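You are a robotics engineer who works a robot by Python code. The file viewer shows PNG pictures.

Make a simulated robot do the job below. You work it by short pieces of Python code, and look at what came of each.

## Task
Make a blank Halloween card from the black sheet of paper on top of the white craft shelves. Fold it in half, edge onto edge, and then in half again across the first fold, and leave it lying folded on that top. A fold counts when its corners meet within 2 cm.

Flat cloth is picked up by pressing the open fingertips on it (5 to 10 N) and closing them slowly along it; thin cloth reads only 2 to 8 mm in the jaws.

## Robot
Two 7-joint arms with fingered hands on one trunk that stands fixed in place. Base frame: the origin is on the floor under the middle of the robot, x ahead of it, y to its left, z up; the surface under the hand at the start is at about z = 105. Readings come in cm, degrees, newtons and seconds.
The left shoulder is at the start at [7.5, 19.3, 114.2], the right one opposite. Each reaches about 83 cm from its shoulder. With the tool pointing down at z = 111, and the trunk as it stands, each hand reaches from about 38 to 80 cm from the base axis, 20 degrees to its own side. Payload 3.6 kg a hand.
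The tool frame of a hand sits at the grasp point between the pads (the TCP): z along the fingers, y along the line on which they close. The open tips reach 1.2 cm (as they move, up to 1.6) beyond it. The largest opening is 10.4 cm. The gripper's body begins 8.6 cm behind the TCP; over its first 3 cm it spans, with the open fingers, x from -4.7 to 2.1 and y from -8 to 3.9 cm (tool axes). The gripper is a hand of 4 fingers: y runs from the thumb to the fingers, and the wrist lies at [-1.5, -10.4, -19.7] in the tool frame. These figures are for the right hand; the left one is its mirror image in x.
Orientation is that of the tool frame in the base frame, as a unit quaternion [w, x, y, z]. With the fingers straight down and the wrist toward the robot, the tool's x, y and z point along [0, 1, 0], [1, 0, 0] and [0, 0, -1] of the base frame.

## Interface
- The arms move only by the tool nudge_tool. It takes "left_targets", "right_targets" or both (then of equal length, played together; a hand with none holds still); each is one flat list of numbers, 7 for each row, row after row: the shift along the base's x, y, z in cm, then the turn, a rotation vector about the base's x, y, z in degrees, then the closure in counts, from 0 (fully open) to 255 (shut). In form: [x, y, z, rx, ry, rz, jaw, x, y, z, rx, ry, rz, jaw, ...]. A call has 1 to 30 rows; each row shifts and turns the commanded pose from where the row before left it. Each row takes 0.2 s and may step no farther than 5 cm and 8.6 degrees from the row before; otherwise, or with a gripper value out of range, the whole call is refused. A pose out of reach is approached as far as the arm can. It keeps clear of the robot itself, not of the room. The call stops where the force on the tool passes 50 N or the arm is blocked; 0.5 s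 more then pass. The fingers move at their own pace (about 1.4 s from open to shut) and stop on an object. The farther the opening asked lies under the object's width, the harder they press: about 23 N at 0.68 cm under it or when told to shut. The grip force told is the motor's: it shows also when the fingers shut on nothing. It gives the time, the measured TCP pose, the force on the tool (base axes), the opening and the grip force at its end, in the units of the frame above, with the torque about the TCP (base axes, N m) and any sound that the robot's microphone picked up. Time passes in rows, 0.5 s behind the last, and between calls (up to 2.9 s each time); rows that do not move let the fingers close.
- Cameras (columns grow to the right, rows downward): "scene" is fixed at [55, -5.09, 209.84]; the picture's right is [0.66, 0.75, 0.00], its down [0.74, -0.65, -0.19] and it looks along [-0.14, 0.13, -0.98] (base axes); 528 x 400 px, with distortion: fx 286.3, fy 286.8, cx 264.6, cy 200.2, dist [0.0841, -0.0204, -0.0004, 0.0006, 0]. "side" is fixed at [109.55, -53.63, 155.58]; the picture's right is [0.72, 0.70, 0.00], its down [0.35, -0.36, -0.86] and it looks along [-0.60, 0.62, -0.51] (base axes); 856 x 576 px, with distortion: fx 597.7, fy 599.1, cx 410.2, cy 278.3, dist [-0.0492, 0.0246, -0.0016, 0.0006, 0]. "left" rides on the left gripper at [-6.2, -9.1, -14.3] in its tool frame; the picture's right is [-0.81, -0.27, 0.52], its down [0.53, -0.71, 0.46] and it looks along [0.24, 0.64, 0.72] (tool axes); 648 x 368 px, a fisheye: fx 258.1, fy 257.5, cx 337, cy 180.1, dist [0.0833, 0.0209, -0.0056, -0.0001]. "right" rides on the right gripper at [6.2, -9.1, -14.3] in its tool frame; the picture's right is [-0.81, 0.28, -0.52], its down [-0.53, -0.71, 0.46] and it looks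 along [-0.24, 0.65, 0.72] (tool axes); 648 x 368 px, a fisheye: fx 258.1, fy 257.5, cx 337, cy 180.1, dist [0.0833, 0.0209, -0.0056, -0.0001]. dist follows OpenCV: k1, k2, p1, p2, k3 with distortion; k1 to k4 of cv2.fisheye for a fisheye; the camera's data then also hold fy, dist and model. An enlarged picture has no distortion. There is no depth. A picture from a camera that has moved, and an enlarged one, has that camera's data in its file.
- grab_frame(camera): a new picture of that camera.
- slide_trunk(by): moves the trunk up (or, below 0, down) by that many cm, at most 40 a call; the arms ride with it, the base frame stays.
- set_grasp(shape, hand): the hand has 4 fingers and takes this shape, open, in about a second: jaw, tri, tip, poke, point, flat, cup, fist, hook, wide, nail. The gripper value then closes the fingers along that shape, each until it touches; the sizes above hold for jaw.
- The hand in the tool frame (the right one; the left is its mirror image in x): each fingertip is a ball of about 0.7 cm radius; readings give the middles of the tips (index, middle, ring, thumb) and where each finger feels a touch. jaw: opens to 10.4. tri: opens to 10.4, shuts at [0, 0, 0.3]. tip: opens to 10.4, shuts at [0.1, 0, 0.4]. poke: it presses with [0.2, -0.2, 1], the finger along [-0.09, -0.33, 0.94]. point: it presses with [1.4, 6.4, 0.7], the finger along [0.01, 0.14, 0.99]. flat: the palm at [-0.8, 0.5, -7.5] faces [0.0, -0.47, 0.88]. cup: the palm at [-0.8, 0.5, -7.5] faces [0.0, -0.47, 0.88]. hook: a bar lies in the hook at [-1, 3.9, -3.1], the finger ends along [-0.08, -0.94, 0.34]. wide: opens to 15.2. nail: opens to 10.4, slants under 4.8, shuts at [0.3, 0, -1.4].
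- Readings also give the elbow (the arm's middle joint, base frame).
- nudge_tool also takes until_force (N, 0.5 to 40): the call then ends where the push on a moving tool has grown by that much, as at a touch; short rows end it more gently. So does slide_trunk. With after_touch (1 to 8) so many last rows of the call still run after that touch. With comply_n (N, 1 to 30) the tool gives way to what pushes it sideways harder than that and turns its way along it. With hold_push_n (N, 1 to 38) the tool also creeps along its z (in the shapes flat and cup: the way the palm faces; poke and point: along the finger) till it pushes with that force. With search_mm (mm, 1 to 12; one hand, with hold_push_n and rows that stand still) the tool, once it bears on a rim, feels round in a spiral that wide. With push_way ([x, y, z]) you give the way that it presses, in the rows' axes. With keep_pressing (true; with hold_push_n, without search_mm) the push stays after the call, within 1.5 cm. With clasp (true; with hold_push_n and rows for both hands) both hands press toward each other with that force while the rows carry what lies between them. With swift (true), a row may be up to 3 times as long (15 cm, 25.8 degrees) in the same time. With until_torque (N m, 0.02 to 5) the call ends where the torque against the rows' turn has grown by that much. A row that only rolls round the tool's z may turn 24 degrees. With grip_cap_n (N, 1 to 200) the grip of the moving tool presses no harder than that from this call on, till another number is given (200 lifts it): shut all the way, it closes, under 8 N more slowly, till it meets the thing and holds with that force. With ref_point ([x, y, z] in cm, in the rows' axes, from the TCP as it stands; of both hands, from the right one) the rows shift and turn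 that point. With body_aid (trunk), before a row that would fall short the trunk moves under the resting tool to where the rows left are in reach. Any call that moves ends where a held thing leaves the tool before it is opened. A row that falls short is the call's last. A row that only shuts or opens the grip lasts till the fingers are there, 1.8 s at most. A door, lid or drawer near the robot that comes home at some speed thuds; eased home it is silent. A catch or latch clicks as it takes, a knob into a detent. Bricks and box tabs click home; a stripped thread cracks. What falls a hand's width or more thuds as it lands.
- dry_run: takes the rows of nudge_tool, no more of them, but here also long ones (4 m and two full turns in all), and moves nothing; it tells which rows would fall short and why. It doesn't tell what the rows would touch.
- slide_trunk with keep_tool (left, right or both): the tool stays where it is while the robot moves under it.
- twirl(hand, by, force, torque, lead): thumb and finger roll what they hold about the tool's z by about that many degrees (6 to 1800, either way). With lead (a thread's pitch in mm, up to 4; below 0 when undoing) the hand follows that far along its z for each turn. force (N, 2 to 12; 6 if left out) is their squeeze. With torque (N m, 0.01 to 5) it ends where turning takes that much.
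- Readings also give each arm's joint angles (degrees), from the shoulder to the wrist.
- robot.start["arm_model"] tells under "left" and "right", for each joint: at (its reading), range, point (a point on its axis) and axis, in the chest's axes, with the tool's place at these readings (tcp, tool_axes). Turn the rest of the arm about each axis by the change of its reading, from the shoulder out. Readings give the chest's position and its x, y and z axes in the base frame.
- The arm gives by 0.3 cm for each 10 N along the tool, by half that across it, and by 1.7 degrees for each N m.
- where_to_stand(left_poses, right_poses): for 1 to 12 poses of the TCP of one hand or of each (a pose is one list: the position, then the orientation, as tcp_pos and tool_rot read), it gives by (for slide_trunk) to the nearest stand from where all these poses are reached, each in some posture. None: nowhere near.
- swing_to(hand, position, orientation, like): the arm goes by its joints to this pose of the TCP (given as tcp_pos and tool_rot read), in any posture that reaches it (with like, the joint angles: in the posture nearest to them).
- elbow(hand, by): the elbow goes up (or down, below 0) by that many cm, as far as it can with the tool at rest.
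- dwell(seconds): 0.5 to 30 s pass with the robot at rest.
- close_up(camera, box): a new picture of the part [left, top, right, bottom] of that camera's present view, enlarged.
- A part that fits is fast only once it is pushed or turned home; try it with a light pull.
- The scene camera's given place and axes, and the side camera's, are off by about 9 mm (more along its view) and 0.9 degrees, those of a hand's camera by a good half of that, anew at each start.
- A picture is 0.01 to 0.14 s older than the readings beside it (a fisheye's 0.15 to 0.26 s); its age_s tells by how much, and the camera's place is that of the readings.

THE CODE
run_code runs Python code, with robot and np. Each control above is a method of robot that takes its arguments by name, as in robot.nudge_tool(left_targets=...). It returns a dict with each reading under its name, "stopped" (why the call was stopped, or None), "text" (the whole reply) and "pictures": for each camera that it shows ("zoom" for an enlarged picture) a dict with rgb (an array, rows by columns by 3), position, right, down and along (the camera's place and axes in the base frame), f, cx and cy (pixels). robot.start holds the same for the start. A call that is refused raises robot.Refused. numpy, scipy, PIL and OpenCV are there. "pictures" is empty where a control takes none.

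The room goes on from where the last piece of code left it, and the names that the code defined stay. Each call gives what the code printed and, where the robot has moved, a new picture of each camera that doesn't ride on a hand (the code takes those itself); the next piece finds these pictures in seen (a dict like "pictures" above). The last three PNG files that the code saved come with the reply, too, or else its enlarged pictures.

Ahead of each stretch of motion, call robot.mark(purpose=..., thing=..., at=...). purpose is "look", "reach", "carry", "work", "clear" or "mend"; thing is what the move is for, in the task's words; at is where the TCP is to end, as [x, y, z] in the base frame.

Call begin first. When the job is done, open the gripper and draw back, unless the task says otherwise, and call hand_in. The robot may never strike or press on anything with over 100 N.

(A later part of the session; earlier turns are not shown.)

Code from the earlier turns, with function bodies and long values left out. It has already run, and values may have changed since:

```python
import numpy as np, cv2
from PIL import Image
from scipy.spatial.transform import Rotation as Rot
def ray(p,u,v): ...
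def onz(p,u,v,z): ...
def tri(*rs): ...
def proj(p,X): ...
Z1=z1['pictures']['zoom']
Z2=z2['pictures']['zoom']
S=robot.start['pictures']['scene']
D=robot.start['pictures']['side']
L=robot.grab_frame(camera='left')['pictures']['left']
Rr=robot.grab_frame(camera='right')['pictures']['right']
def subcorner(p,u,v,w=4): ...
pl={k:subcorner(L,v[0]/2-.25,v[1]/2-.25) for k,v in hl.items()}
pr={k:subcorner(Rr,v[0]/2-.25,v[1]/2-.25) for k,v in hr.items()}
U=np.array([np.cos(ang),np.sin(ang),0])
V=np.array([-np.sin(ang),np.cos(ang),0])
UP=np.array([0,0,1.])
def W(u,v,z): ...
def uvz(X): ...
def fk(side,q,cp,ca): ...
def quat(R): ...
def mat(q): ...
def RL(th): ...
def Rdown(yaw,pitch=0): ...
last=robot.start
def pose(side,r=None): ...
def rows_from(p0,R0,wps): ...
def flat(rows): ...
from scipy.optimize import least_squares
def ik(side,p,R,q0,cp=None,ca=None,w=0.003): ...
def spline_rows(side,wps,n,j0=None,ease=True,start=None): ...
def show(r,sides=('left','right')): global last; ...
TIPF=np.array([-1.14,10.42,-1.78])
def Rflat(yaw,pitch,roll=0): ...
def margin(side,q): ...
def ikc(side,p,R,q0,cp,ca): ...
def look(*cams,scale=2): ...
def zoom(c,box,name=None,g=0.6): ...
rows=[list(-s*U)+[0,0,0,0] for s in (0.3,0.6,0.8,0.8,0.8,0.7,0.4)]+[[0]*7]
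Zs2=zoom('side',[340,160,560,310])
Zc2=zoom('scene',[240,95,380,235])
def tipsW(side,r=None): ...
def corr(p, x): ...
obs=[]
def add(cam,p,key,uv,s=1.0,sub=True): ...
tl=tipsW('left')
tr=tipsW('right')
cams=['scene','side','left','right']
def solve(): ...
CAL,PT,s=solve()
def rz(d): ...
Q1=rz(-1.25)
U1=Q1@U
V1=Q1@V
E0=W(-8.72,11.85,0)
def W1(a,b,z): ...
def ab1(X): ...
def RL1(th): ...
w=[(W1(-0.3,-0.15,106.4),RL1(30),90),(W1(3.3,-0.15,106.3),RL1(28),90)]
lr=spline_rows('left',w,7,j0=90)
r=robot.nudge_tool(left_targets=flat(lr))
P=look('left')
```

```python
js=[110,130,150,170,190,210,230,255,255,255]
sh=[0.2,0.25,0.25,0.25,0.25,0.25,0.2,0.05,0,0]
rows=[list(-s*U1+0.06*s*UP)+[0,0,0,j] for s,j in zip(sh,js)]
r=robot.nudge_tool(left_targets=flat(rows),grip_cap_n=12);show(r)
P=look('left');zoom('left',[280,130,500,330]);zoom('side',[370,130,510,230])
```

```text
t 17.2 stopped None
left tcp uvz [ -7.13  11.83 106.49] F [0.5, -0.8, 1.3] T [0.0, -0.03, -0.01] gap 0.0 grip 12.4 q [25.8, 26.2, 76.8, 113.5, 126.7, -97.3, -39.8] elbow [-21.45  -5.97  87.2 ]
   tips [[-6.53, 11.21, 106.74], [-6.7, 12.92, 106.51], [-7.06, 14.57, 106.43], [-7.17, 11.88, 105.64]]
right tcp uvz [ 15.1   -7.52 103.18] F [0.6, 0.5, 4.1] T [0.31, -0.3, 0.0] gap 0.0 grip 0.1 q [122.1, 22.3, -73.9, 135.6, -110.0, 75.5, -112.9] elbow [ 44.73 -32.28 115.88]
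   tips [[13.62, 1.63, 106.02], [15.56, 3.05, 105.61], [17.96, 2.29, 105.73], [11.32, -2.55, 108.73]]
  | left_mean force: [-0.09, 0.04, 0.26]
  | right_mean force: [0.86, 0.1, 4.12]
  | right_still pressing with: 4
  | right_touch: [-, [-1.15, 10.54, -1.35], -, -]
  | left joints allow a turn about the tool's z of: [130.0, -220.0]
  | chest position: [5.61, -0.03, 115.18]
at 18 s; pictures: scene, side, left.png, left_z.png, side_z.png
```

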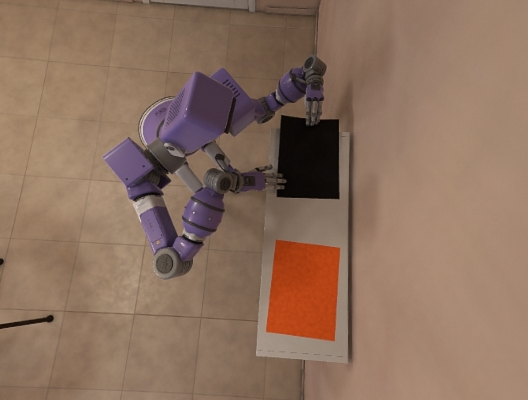

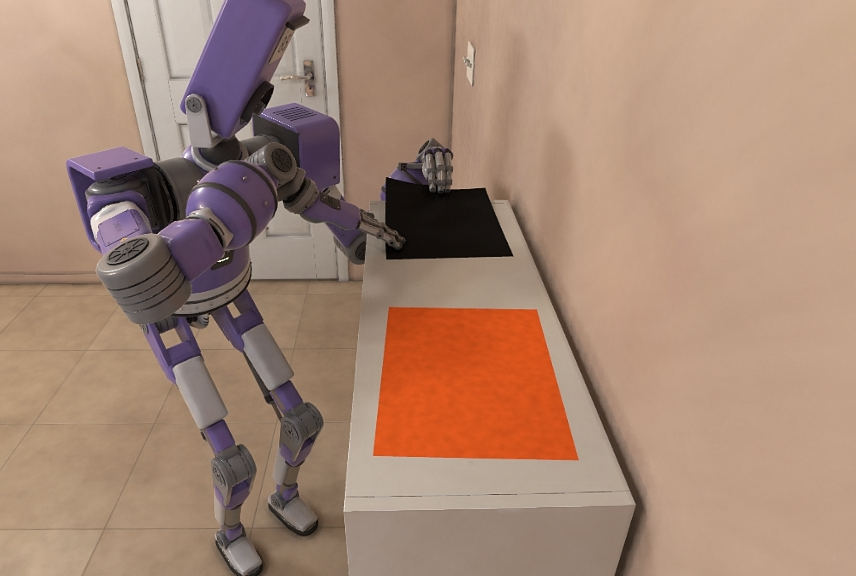

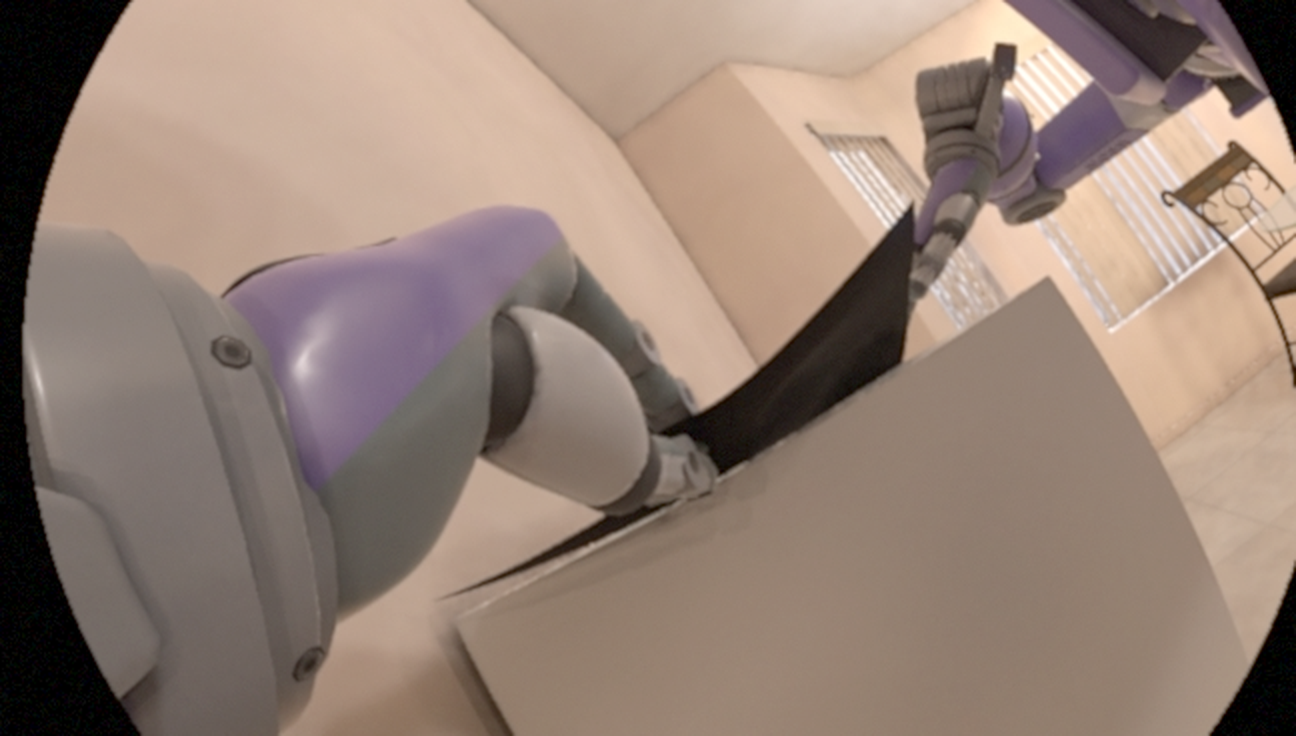

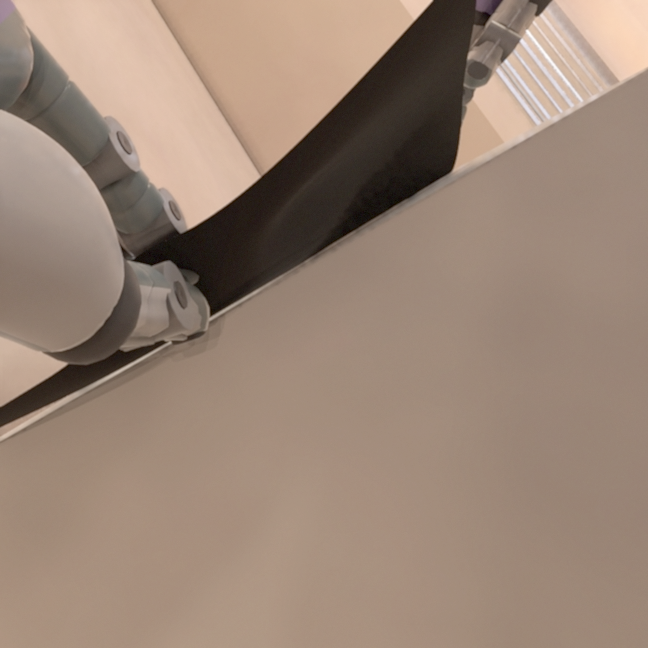

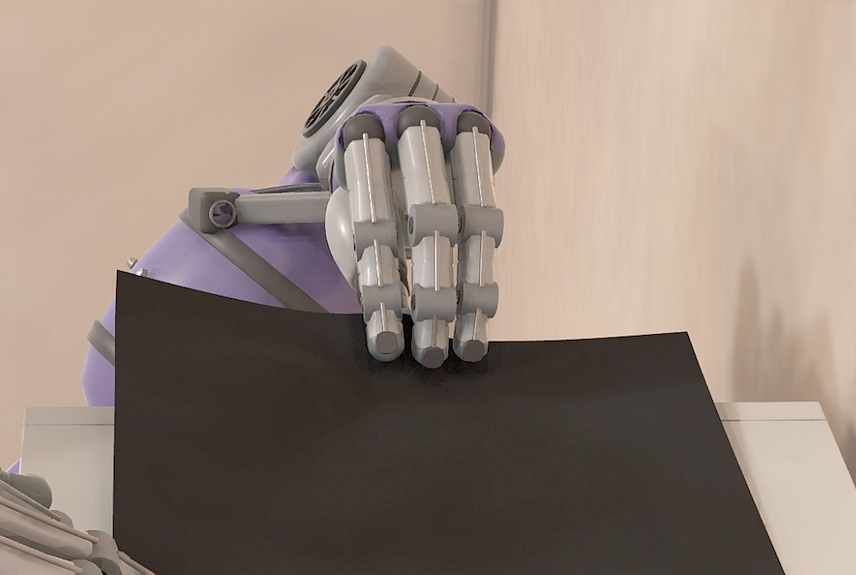

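```python
def Z(c,box,name=None,g=0.6): return corr(zoom(c,box,name,g),CAL[c])
Zs=Z('side',[340,150,560,300]);Zc=Z('scene',[240,95,380,235])
def darkpoly(p,thr=45,eps=3):
    g=cv2.GaussianBlur(p['rgb'].max(2),(3,3),0); m=(g<thr).astype(np.uint8)
    m=cv2.morphologyEx(m,cv2.MORPH_OPEN,np.ones((2,2),np.uint8))
    c=max(cv2.findContours(m,cv2.RETR_EXTERNAL,cv2.CHAIN_APPROX_NONE)[0],key=cv2.contourArea)
    return cv2.approxPolyDP(c,eps,True)[:,0]
print(darkpoly(Zs).tolist());print(darkpoly(Zc).tolist())
```

```text
[[183, 106], [181, 284], [184, 291], [205, 305], [223, 310], [230, 323], [250, 334], [259, 349], [248, 339], [254, 353], [237, 353], [246, 369], [240, 368], [241, 375], [231, 379], [198, 369], [181, 356], [184, 420], [670, 407], [562, 147], [431, 153], [427, 161], [426, 154], [420, 152], [412, 159], [408, 146], [402, 163], [391, 157], [384, 165], [379, 136], [369, 132], [374, 155], [357, 163], [349, 156], [346, 134], [324, 134], [292, 108], [295, 129]]
[[185, 57], [173, 221], [186, 223], [187, 232], [172, 234], [197, 239], [199, 248], [172, 251], [172, 255], [193, 259], [191, 268], [172, 269], [172, 290], [349, 295], [347, 71], [295, 70], [287, 83], [277, 81], [275, 86], [268, 87], [265, 66], [264, 84], [255, 86], [253, 67]]
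at 18 s; pictures: side_z.png, scene_z.png
```

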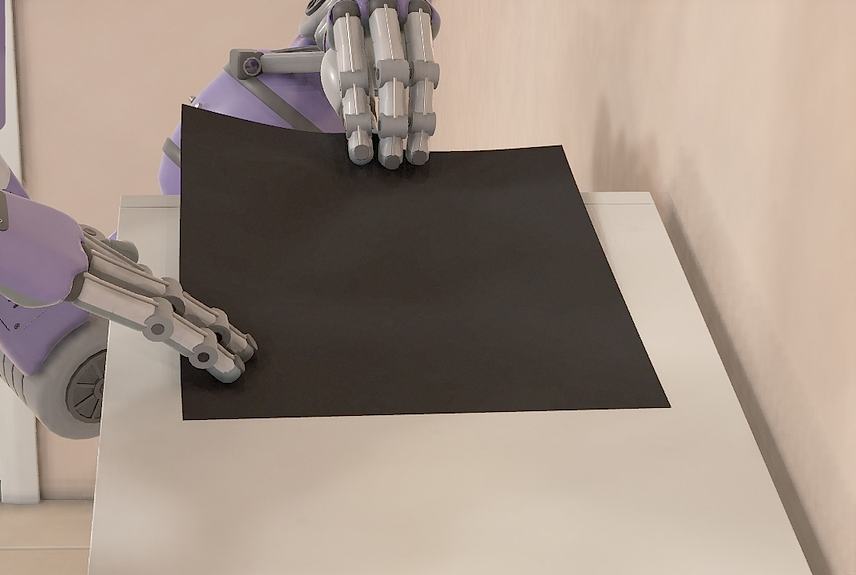

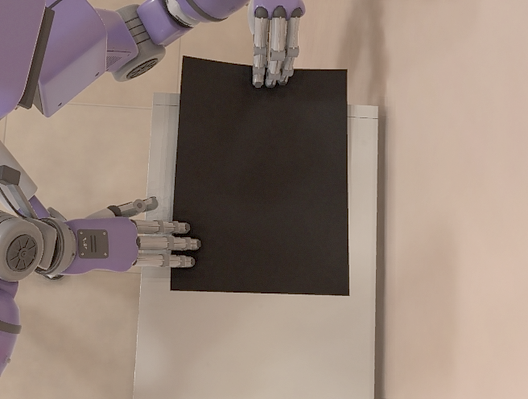

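```python
def both(a,b): 
    X,e=tri(ray(Zc,*subcorner(Zc,*a)),ray(Zs,*subcorner(Zs,*b))); return X,e[0]
cs={}
for k,a,b in [('A',(183.5,56),(182,104)),('B',(347,69.5),(562,145)),('C',(349.5,296),(671,407)),('D',(170.5,290.5),(183.5,420))]:
    cs[k],e=both(a,b); print(k,uvz(cs[k]),ab1(cs[k]),round(e,2))
print(ab1(tipsW('left')),ab1(tipsW('right')))
print(np.linalg.norm(cs['A']-cs['B']),np.linalg.norm(cs['C']-cs['B']),np.linalg.norm(cs['C']-cs['D']),np.linalg.norm(cs['A']-cs['D']))
# planar bending model: strip from the holder to the pinch, on the top, with weight
from scipy.optimize import minimize
def strip(Lg,tip,th,L=22.3,a0=24.3,n=30,x0=None):
    ds=L/n
    def xy(ph): return a0-np.cumsum(np.cos(ph))*ds, np.cumsum(np.sin(ph))*ds
    def E(ph):
        x,y=xy(ph); k=np.diff(np.r_[0,ph,np.radians(th)]); return (0.5*(k**2).sum()/ds+y.sum()*ds/Lg**3)*100
    cons=[{'type':'eq','fun':lambda ph:np.array([xy(ph)[0][-1]-tip[0],xy(ph)[1][-1]-tip[1]])},{'type':'ineq','fun':lambda ph:xy(ph)[1]}]
    s=minimize(E,x0 if x0 is not None else np.linspace(0,0.2,n),constraints=cons,method='SLSQP',options={'maxiter':400})
    return s.x,xy(s.x),s.multipliers[:2] if hasattr(s,'multipliers') else None
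img=np.full((560,1100,3),255,np.uint8)
x0=None
for a,h,th in [(2.8,3.5,42),(5,7.3,60),(8.5,10.3,80),(13,11.8,100),(18,11.3,118),(22.5,8.8,132),(26,5.3,142),(28.4,1.7,148)]:
    x0,(x,y),m=strip(6.5,(a,h),th,x0=x0)
    print(a,h,th,'min radius',round(22.3/30/np.abs(np.diff(np.r_[0,x0])).max(),2),'max angle',round(np.degrees(x0.max())),m)
    cv2.polylines(img,[np.stack([50+np.r_[24.3,x]*30,500-np.r_[0,y]*30],1).astype(np.int32)],False,(0,0,0),2)
cv2.line(img,(0,500),(1100,500),(255,0,0),1)
Image.fromarray(img).save('m.png')
```

```text
A [ -8.87   0.89 109.06] [  0.09 -10.96 109.06] 0.01
B [ -8.97  22.98 105.97] [ -0.5   11.12 105.97] 0.01
C [ 21.63  22.9  104.97] [ 30.1   11.71 104.97] 0.02
D [ 21.52  -0.04 105.01] [ 30.5  -11.23 105.01] 0.01
[[  2.21  -0.59 106.74]
 [  2.     1.11 106.51]
 [  1.6    2.75 106.43]
 [  1.55   0.07 105.64]] [[ 22.56  -9.73 106.02]
 [ 24.47  -8.27 105.61]
 [ 26.89  -8.97 105.73]
 [ 20.35 -13.96 108.73]]
22.301437806442106 30.61951141541886 22.94336428884486 30.678275734682067
2.8 3.5 42 min radius 13.49 max angle 39 [-3.7   3.02]
5 7.3 60 min radius 9.63 max angle 60 [0.72 2.79]
8.5 10.3 80 min radius 6.67 max angle 82 [2.23 2.01]
13 11.8 100 min radius 4.77 max angle 106 [3.08 0.5 ]
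18 11.3 118 min radius 3.5 max angle 133 [ 3.13 -1.57]
22.5 8.8 132 min radius 2.69 max angle 163 [ 2.11 -3.62]
26 5.3 142 min radius 2.26 max angle 190 [ 0.34 -4.65]
28.4 1.7 148 min radius 2.02 max angle 214 [-1.5  -4.59]
at 18 s; pictures: m.png
```

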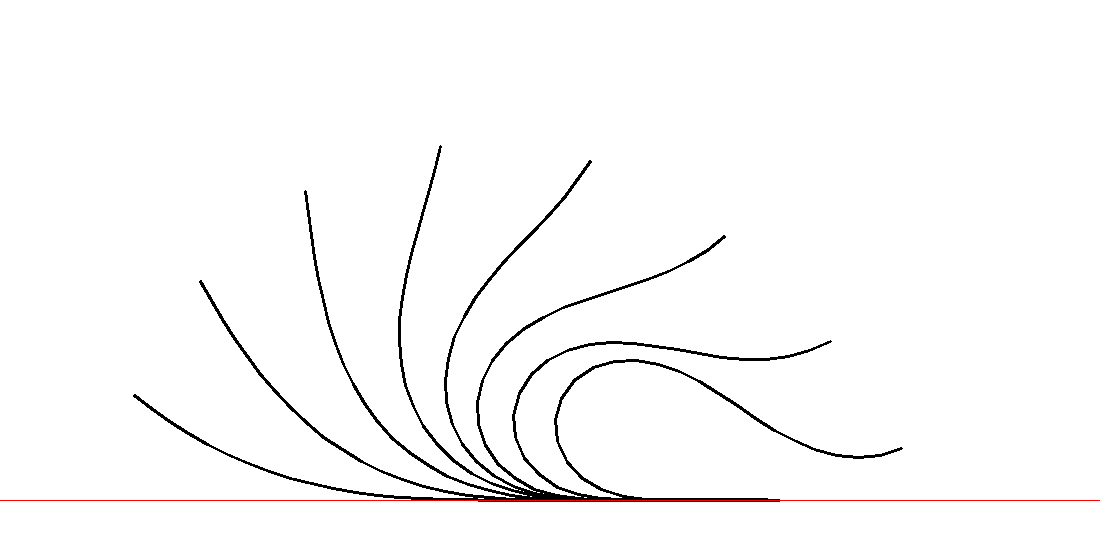

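```python
Q2=rz(-0.25);U2=Q2@U;V2=Q2@V
E2=(cs['C']+cs['D'])/2-30.5*U2;E2[2]=0
def W2(a,b,z): return E2+a*U2+b*V2+z*UP
def ab2(X):
    X=np.array(X)-E2; return np.stack([X@U2,X@V2,X@UP],-1)
pL,RL0=pose('left'); PIN=np.array([0,0,0.35])
print('pinch',ab2(pL+RL0@PIN)); b0=ab2(pL)[1]
def Rfold(th): return Rot.from_rotvec(V2*np.radians(th-28)).as_matrix()@RL1(28)
arc=[(3.0,3.8,42),(5.2,7.3,60),(8.7,10.2,80),(13,11.6,100),(18,11.1,117),(22.3,8.8,130),(25.5,5.6,138)]
wl=[(W2(a,b0,105+h)-Rfold(t)@PIN,Rfold(t),255) for a,h,t in arc]
lr=spline_rows('left',wl,26,j0=255)
d=robot.dry_run(left_targets=flat(lr+rows_from(wl[-1][0],wl[-1][1],[(W2(27.7,b0,106.4)-Rfold(140)@PIN,Rfold(140),255)])));print(d['text'])
if d['text'].startswith('every row'):
    robot.mark(purpose='work',thing='black sheet of paper: hold it down',at=[float(x) for x in pose('right')[0]])
    pR,RR=pose('right'); h=np.array([np.cos(np.radians(52)),np.sin(np.radians(52)),0])
    r=robot.nudge_tool(right_targets=flat([[0,0,0]+list(1.5*h)+[0]]*3+[[0]*7]*2),ref_point=[float(x) for x in RR@TIPF],hold_push_n=6,push_way=[0,0,-1],keep_pressing=True);show(r,['right'])
    robot.mark(purpose='work',thing='black sheet of paper: first fold',at=[float(x) for x in wl[-1][0]])
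    r=robot.nudge_tool(left_targets=flat(lr));show(r)
    P=look('right');Zs=Z('side',[340,130,560,300]);Zc=Z('scene',[240,105,380,245])
```

```text
pinch [  2.1    0.27 106.33]
every row is in reach
left fingertips at the last pose, as now bent (base frame): [[47.6, 20.9, 105.9], [48.6, 22.2, 106.2], [49.8, 23.4, 106.6], [47.4, 21.9, 107.0]]
t 18.9 stopped None
right tcp uvz [ 14.91  -7.34 103.11] F [-0.8, -1.4, 6.9] T [0.44, -0.57, -0.1] gap 0.0 grip 0.1 q [119.7, 24.2, -72.8, 135.4, -109.1, 72.7, -113.6] elbow [ 45.3  -33.23 114.72]
   tips [[13.64, 1.82, 106.02], [15.57, 3.24, 105.51], [17.91, 2.67, 105.57], [11.54, -2.35, 108.9]]
  | left_mean force: [0.16, 0.17, 0.7]
  | right_mean force: [0.09, 0.27, 5.4]
  | right_still pressing with: 6
  | right_touch: [-, [-1.2, 10.58, -1.35], -, -]
  | right joints allow a turn about the tool's z of: [330.0, -40.0]
  | chest position: [5.58, -0.04, 115.18]
t 24.8 stopped None
left tcp uvz [ 16.82  11.54 110.93] F [0.1, 0.8, 0.1] T [0.02, -0.01, 0.01] gap 0.0 grip 11.8 q [-17.5, 146.9, 54.5, 82.1, 125.2, -98.6, -5.8] elbow [ -3.83   8.29 131.3 ]
   tips [[16.79, 11.04, 110.39], [16.7, 12.63, 110.52], [16.76, 14.28, 110.9], [16.04, 11.63, 111.25]]
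right tcp uvz [ 14.91  -7.47 103.21] F [0.7, 0.0, 3.9] T [0.21, -0.29, 0.01] gap 0.0 grip 0.0 q [119.6, 24.2, -72.9, 135.3, -108.9, 72.7, -113.7] elbow [ 45.52 -33.02 114.93]
   tips [[13.7, 1.59, 106.1], [15.59, 3.2, 105.63], [17.93, 2.19, 105.58], [11.54, -2.47, 108.99]]
  | right_still pressing with: 6
  | left joints allow a turn about the tool's z of: [30.0, -50.0]
  | chest position: [5.72, -0.17, 115.43]
at 25 s; pictures: scene, side, right.png, side_z.png, scene_z.png
```

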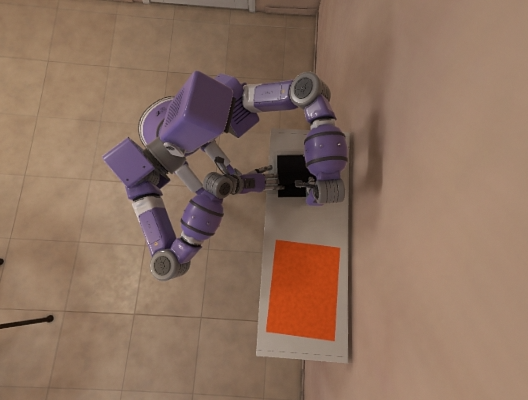

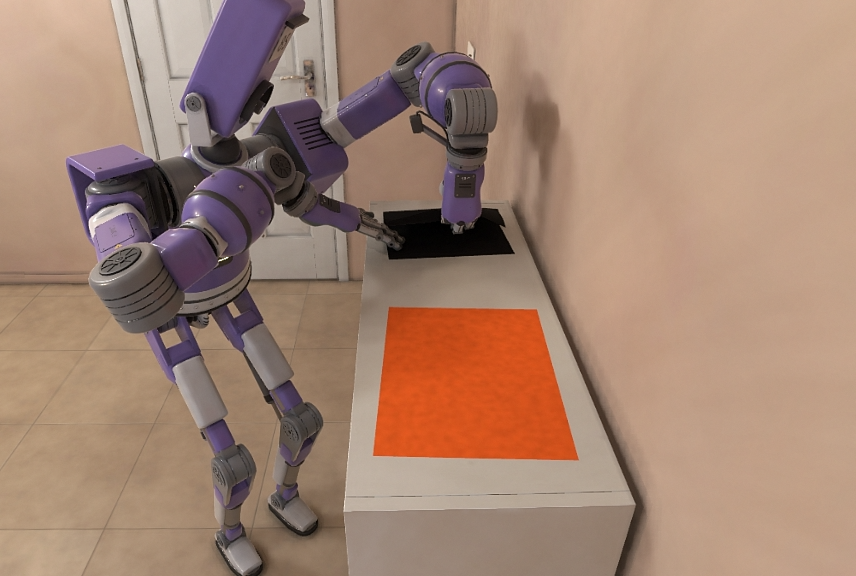

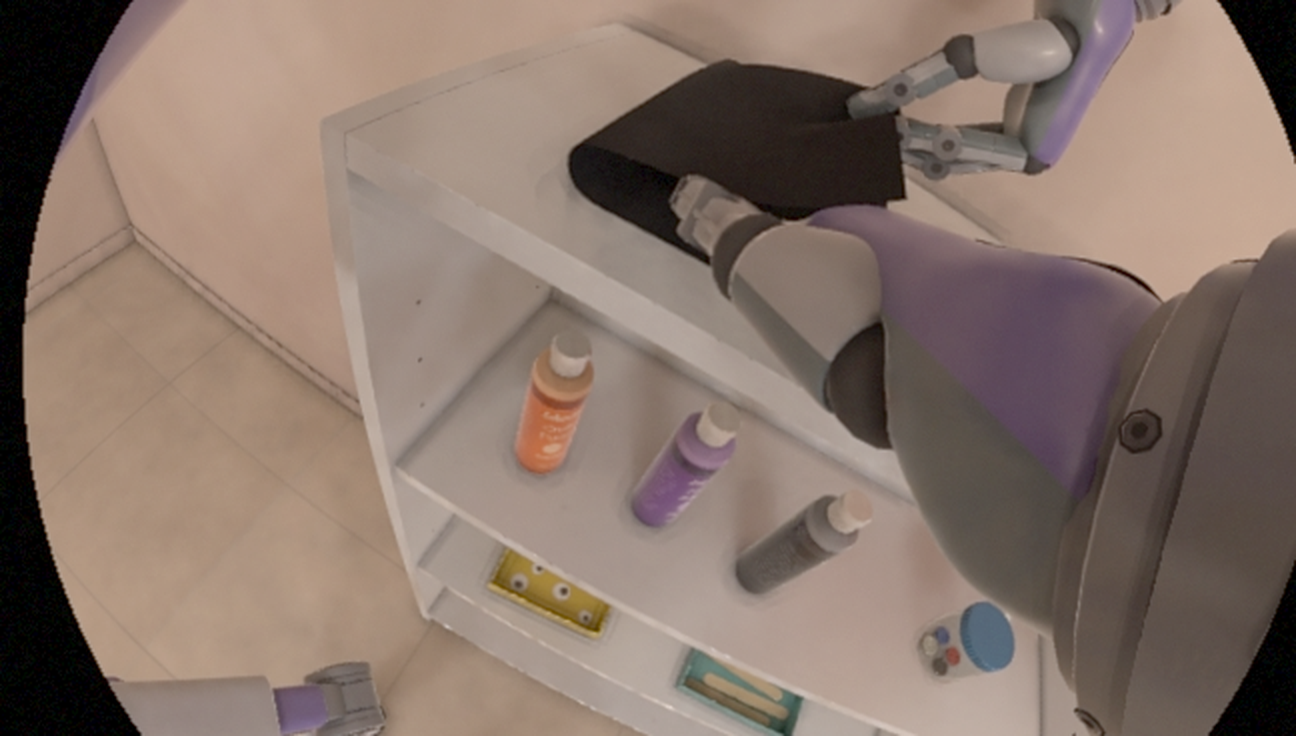

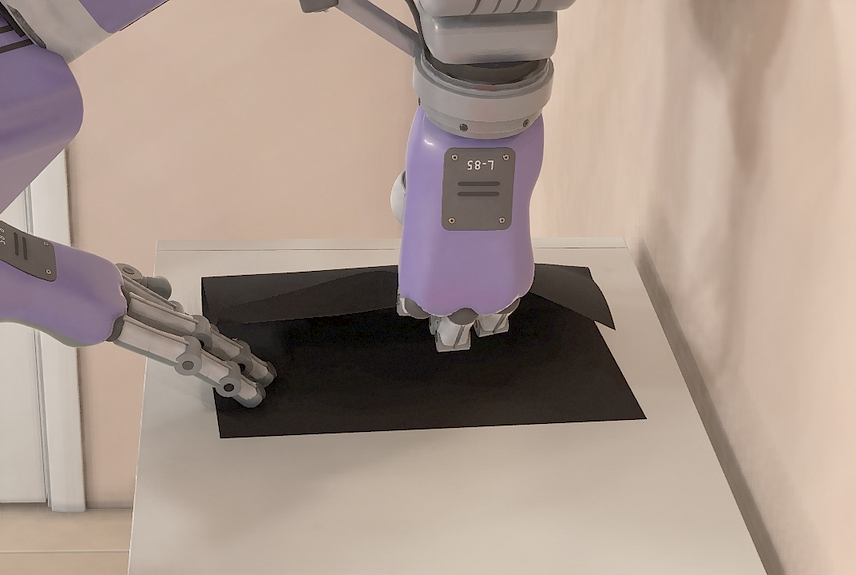

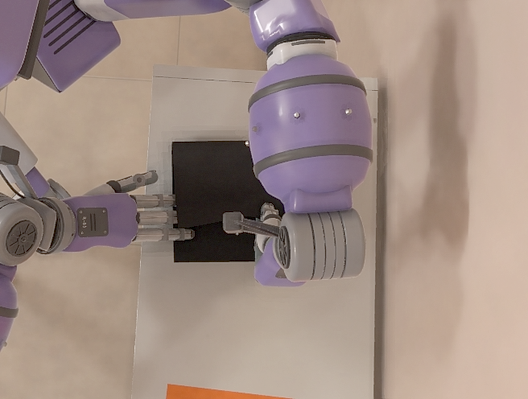

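```python
PL=look('left')['left'];PLc=corr(PL,CAL['left']);PRc=corr(P['right'],CAL['right'])
ZL=Z('left',[290,90,590,368],'lz',0.45)
ZR=Z('right',[270,15,480,145],'rz',0.45)
for k,b in [('C',(646,418)),('D',(220,438))]:
    print(k,ab2(onz(Zs,*subcorner(Zs,*b),105.02)))
```

```text
C [ 29.67  11.9  105.02]
D [ 30.51 -11.04 105.02]
at 25 s; pictures: left.png, lz.png, rz.png
```

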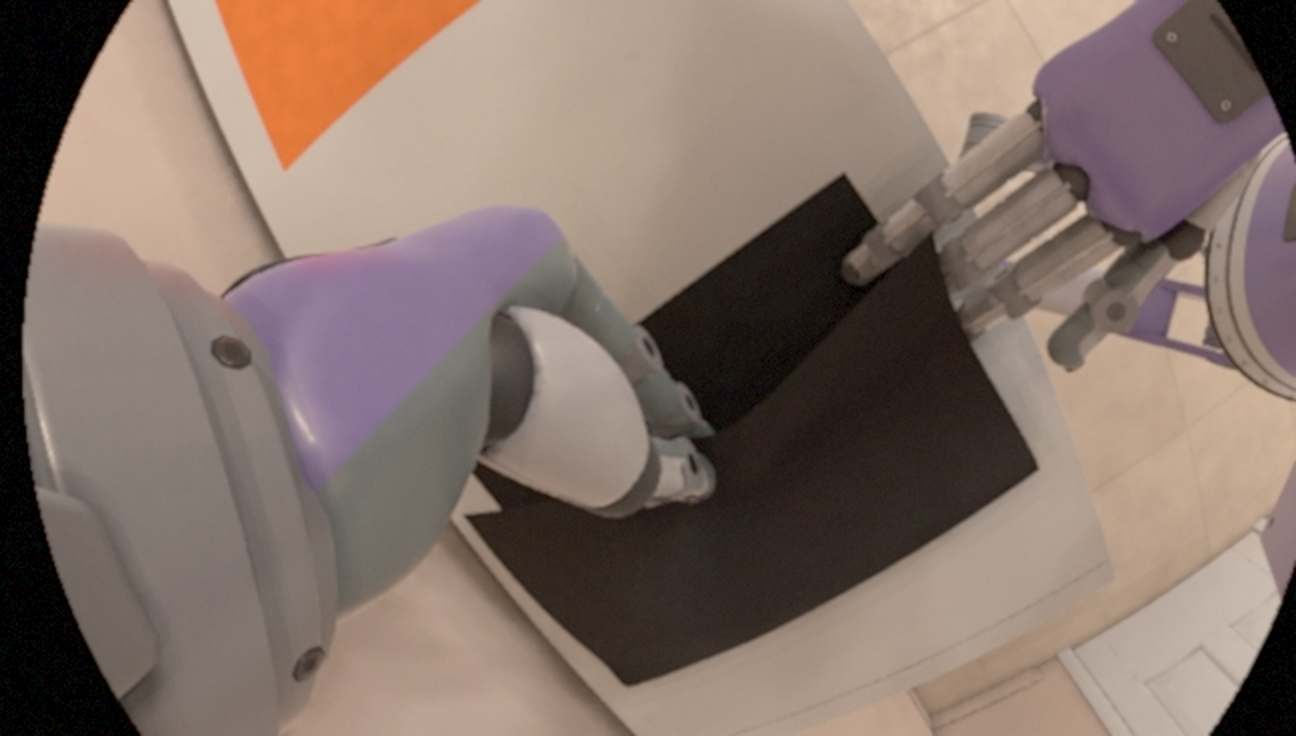

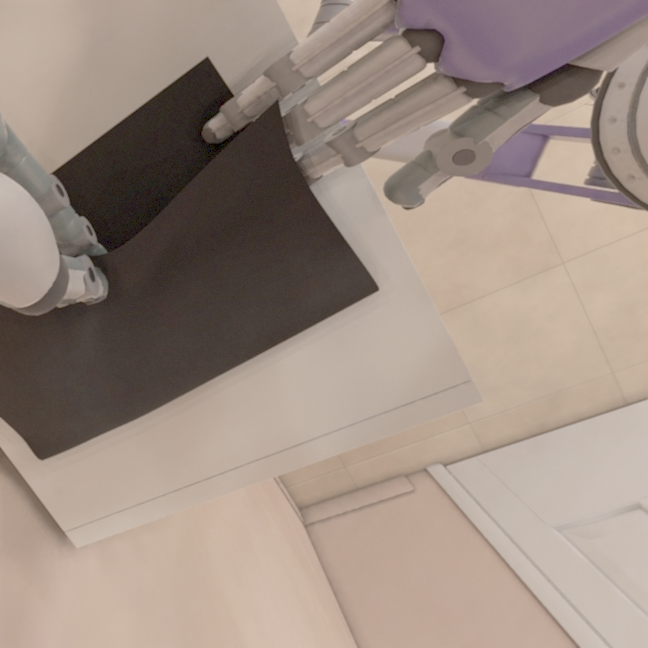

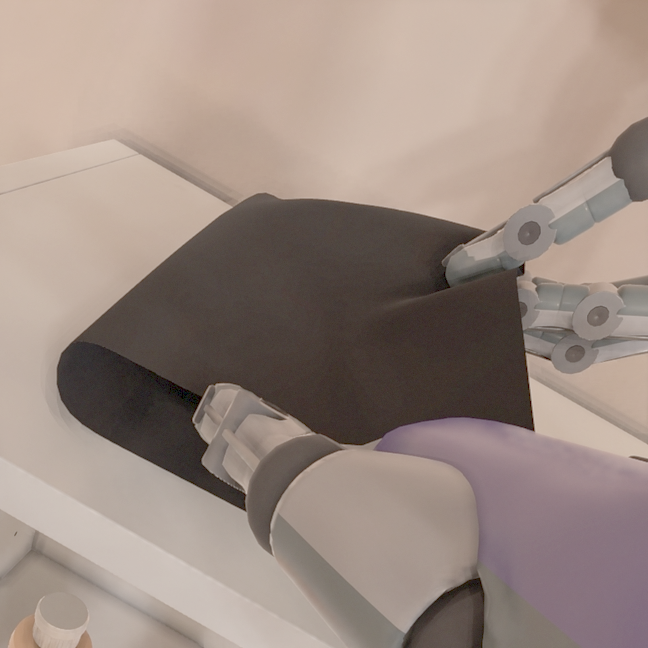

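```python
X,e=tri(ray(PLc,931/2,235/2),ray(Zs,216,322));print('A',ab2(X),e)
XB,e=tri(ray(PLc,*subcorner(PLc,466/2,515/2,3)),ray(Zs,*subcorner(Zs,615,329)));print('B',ab2(XB),e)
print('A (scene)',ab2(tri(ray(PLc,931/2,235/2),ray(Zc,176,228))[0]))
print('D (left cam)',ab2(onz(ZL,*subcorner(ZL,208,57),105.02)), 'D (scene)',ab2(onz(Zc,*subcorner(Zc,173.5,262),105.02)))
print('loop ends',ab2(onz(ZL,379,290,106.7)),ab2(onz(ZL,42,459,106.7)),ab2(onz(Zc,173,141,106.7)),ab2(onz(Zc,248,140,106.7)))
print(ab2(tipsW('left')),ab2(tipsW('right')))
```

```text
A [ 27.3  -11.12 110.28] [0.08752117251650024, 0.0875211725164874]
B [ 27.91  10.24 109.53] [0.07710046976661297, 0.07710046976663322]
A (scene) [ 27.45 -10.99 110.95]
D (left cam) [ 30.6  -11.15 105.02] D (scene) [ 30.55 -10.97 105.02]
loop ends [ 14.56 -11.94 106.7 ] [ 14.15  12.04 106.7 ] [ 14.89 -11.47 106.7 ] [ 14.47  -1.75 106.7 ]
[[ 25.71  -0.41 110.39]
 [ 25.62   1.18 110.52]
 [ 25.67   2.83 110.9 ]
 [ 24.97   0.18 111.25]] [[ 22.67  -9.87 106.1 ]
 [ 24.55  -8.26 105.63]
 [ 26.89  -9.25 105.58]
 [ 20.52 -13.94 108.99]]
at 25 s; pictures: none, as the robot has not moved
```

```python
def Rf3(th,yaw): return rz(yaw)@Rfold(th)
wl=[(W2(27.2,0.6,109.3)-Rf3(139,2)@PIN,Rf3(139,2),255),(W2(27.6,0.8,107.2)-Rf3(139,3)@PIN,Rf3(139,3),255)]
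lr=spline_rows('left',wl,8,j0=255)
dn=[[0,0,-0.2,0,0,0,255]]*7
d=robot.dry_run(left_targets=flat(lr+dn));print(d['text'])
if d['text'].startswith('every row'):
    robot.mark(purpose='work',thing='black sheet of paper: first fold',at=[float(x) for x in wl[-1][0]-0.9*UP])
    r=robot.nudge_tool(left_targets=flat(lr));show(r)
    PL=look('left')['left'];PLc=corr(PL,CAL['left']);Zs=Z('side',[360,180,540,290]);ZR=Z('right',[270,15,480,145],'rz',0.45)
```

```text
every row is in reach
left fingertips at the last pose, as now bent (base frame): [[48.1, 21.6, 105.4], [49.0, 22.9, 105.5], [50.1, 24.1, 105.9], [47.9, 22.5, 106.3]]
t 27.4 stopped None
left tcp uvz [ 19.    12.25 107.3 ] F [0.8, 0.2, -0.5] T [0.03, 0.01, 0.02] gap 0.0 grip 12.0 q [-27.5, 147.0, 63.2, 78.2, 118.3, -100.3, -1.0] elbow [ -1.79   9.7  127.61]
   tips [[18.98, 11.75, 106.77], [18.8, 13.33, 106.89], [18.77, 14.98, 107.27], [18.22, 12.3, 107.63]]
right tcp uvz [ 14.93  -7.42 103.2 ] F [1.1, 0.2, 6.4] T [0.34, -0.54, 0.03] gap 0.0 grip 0.1 q [120.0, 24.2, -72.5, 135.4, -108.8, 72.8, -113.7] elbow [ 45.57 -33.18 114.59]
   tips [[13.73, 1.73, 106.2], [15.75, 3.14, 105.59], [18.03, 2.38, 105.58], [11.57, -2.45, 109.02]]
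  | right_still pressing with: 6
  | left joints allow a turn about the tool's z of: [20.0, -40.0]
  | chest position: [5.69, -0.05, 114.91]
at 27 s; pictures: scene, side, left.png, side_z.png, rz.png
```

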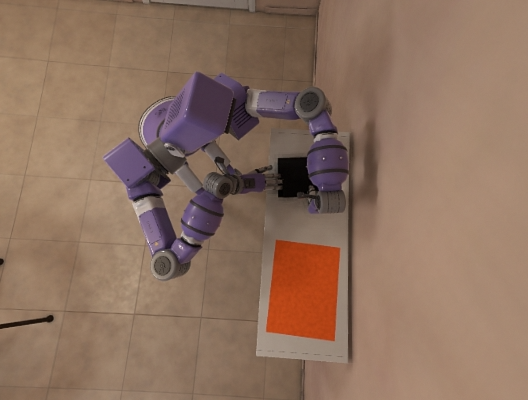

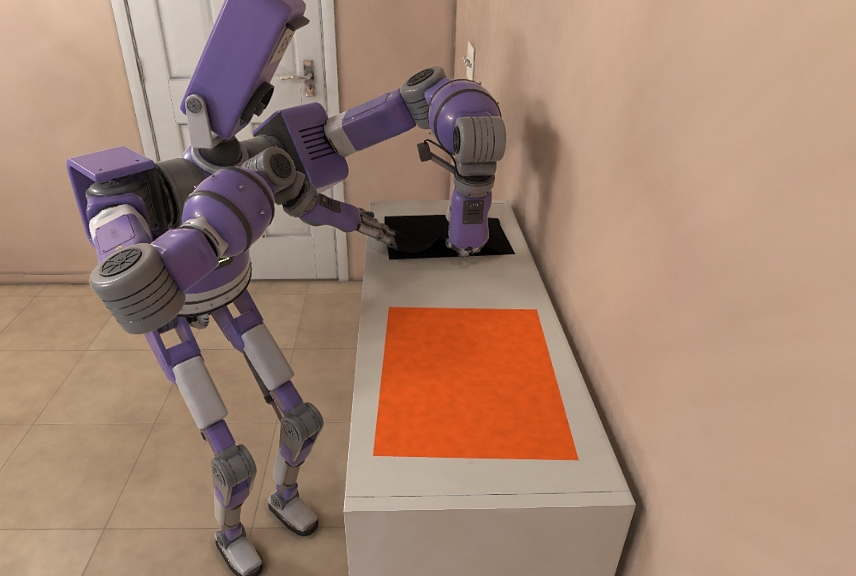

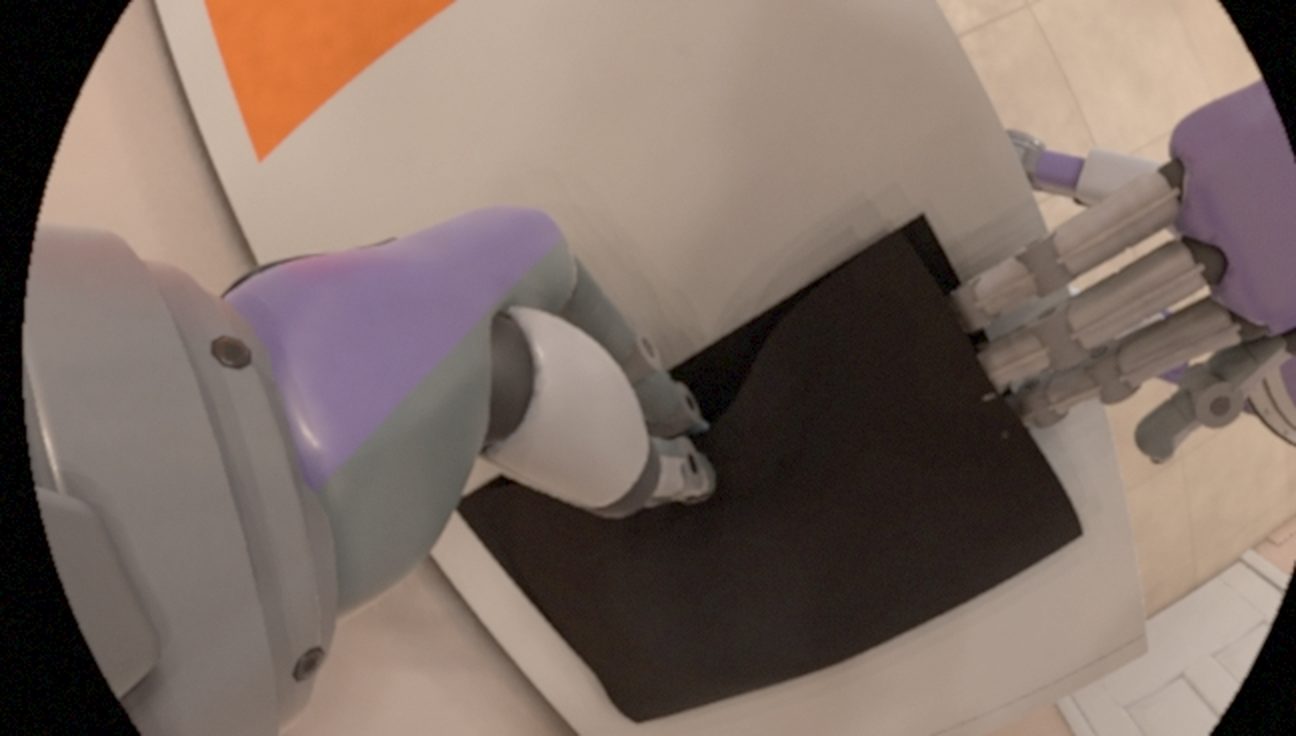

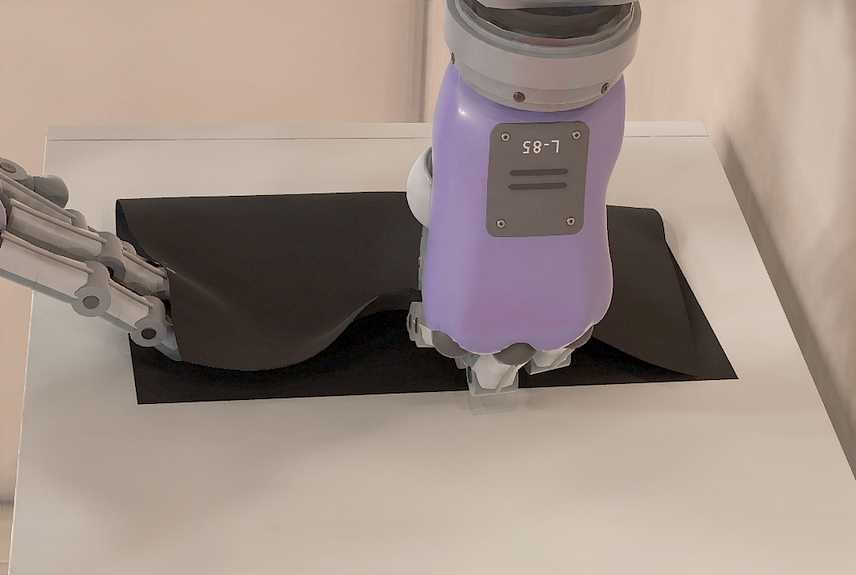

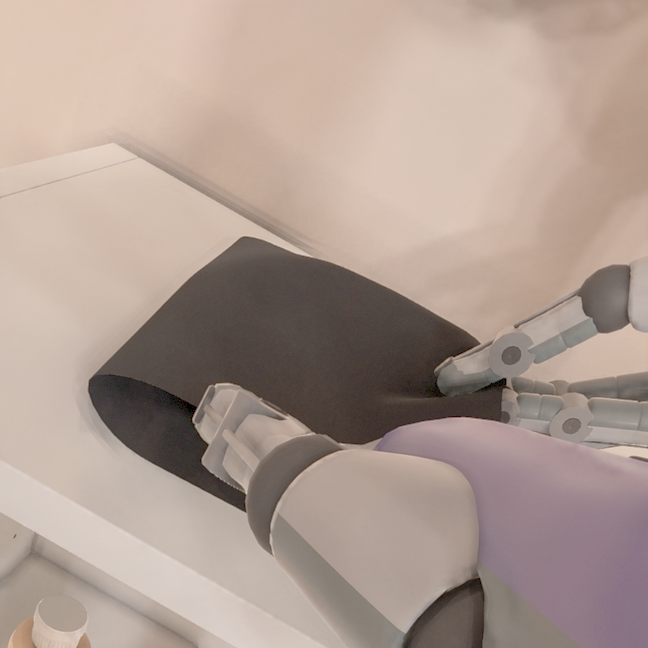

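```python
X,e=tri(ray(PLc,904/2,230/2),ray(Zs,181,361));print('A',ab2(X),e)
X,e=tri(ray(PLc,458/2,511/2),ray(Zs,700,376));print('B',ab2(X),e)
for k,b in [('C',(738,378)),('D',(137,404))]: print(k,ab2(onz(Zs,*subcorner(Zs,*b),105.02)))
print('loop ends',ab2(tri(ray(PLc,1082/2,533/2),ray(ZR,89,385))[0]),ab2(onz(PLc,638/2,721/2,106.5)))
print(ab2(tipsW('left')))
r=robot.nudge_tool(left_targets=flat([[0,0,-0.15,0,0,0,255]]*9),until_force=2.5);show(r)
```

```text
A [ 30.63  -9.43 106.88] [0.11380088852382951, 0.1138008885238411]
B [ 29.63  10.89 105.47] [0.5445340634992897, 0.5445340634992675]
C [ 29.86  11.96 105.02]
D [ 30.56 -10.97 105.02]
loop ends [ 16.12 -11.47 106.71] [ 15.98  10.44 106.5 ]
[[ 27.9    0.31 106.77]
 [ 27.72   1.9  106.89]
 [ 27.68   3.54 107.27]
 [ 27.14   0.86 107.63]]
t 29.4 stopped stopped in row 7 (left hand): the force on the tool changed by as much as was asked; the commanded pose now lies on the row's line, as far along as the tool got
left tcp uvz [ 18.89  12.25 106.73] F [-0.4, 0.1, 1.1] T [0.03, 0.0, -0.02] gap 0.0 grip 12.1 q [-28.0, 146.8, 62.8, 78.8, 118.0, -99.5, -0.9] elbow [ -1.98   9.97 127.32]
   tips [[18.88, 11.75, 106.19], [18.7, 13.33, 106.33], [18.67, 14.98, 106.7], [18.11, 12.3, 107.06]]
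right tcp uvz [ 14.92  -7.44 103.21] F [-0.4, -0.8, 6.0] T [0.38, -0.56, -0.04] gap 0.0 grip 0.1 q [120.0, 24.2, -72.5, 135.4, -108.9, 72.9, -113.6] elbow [ 45.2  -32.99 114.49]
   tips [[13.72, 1.7, 106.23], [15.74, 3.11, 105.63], [18.02, 2.35, 105.63], [11.55, -2.49, 109.03]]
  | right_still pressing with: 6
  | left joints allow a turn about the tool's z of: [30.0, -40.0]
  | chest position: [5.68, -0.06, 114.91]
  | stopped in row 7 (left hand): the force on the tool changed by as much as was asked; the commanded pose now lies on the row's line, as far along as the tool got
at 29 s; pictures: scene, side
```

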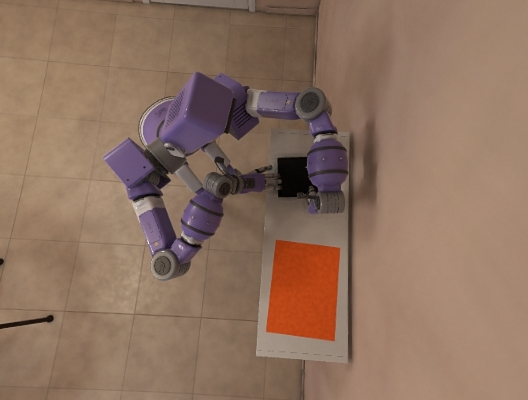

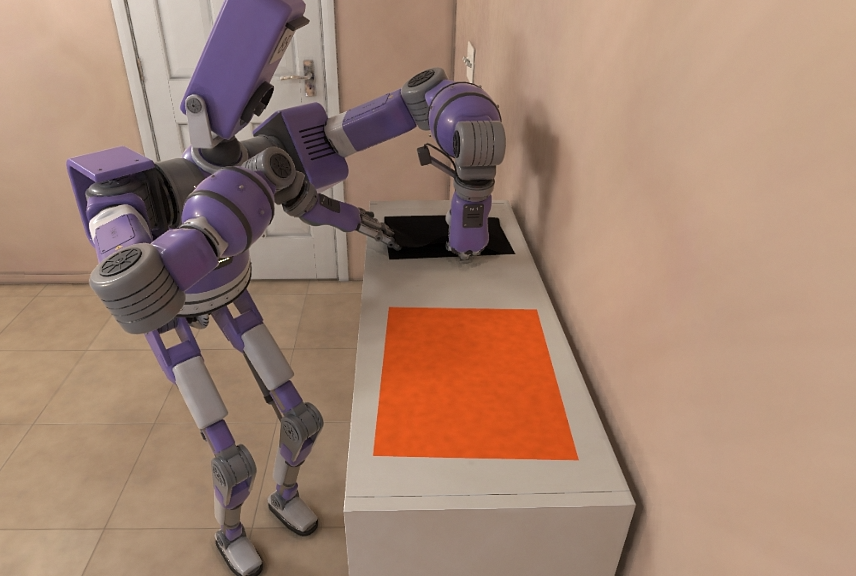

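```python
pR,RR=pose('right')
def tipw(u,v,z,R=None): 
    R=RR if R is None else R
    return (W(u,v,z)-R@TIPF,R,0)
R2=Rflat(52,0,10)
w1=[tipw(15.8,2.9,106.2),tipw(17.0,0.6,106.5),tipw(18.3,-1.0,106.9,R2),tipw(18.3,-0.9,110.2,R2),tipw(16,4,111.5,R2),tipw(14.2,8.6,109.8,R2)]
rr=spline_rows('right',w1,22)
d=robot.dry_run(right_targets=flat(rr));print(d['text'])
if d['text'].startswith('every row'):
    robot.mark(purpose='reach',thing='upper layer of the black sheet',at=[float(x) for x in w1[-1][0]])
    r=robot.nudge_tool(right_targets=flat(rr));show(r)
    PL=look('left')['left'];PLc=corr(PL,CAL['left']);Zs=Z('side',[360,180,540,290]);PR=look('right')['right']
```

```text
every row is in reach
right fingertips at the last pose, as now bent (base frame): [[40.0, 23.0, 110.1], [42.4, 22.6, 109.5], [43.7, 20.6, 109.6], [35.8, 21.5, 113.3]]
t 34.2 stopped None
left tcp uvz [ 18.93  12.27 106.72] F [0.3, 0.4, 1.9] T [0.04, 0.01, -0.01] gap 0.0 grip 12.2 q [-28.3, 146.8, 62.7, 78.9, 117.9, -99.2, -0.8] elbow [ -1.78  10.01 127.52]
   tips [[18.91, 11.77, 106.18], [18.74, 13.35, 106.32], [18.7, 15.0, 106.69], [18.15, 12.32, 107.05]]
right tcp uvz [ 13.48  -1.91 107.97] F [-0.3, 0.0, -0.3] T [0.0, 0.0, 0.02] gap 0.0 grip 0.1 q [128.0, 12.2, -71.5, 116.1, -97.8, 76.2, -121.0] elbow [ 41.96 -27.72 119.66]
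   tips [[12.06, 7.46, 110.04], [14.09, 8.85, 109.38], [16.22, 8.1, 109.48], [9.85, 3.54, 113.16]]
  | left_touch: [-, [1.19, 2.19, -0.05], -, -]
  | right joints allow a turn about the tool's z of: [110.0, -30.0]
  | chest position: [5.68, -0.07, 115.23]
at 34 s; pictures: scene, side, left.png, side_z.png, right.png
```

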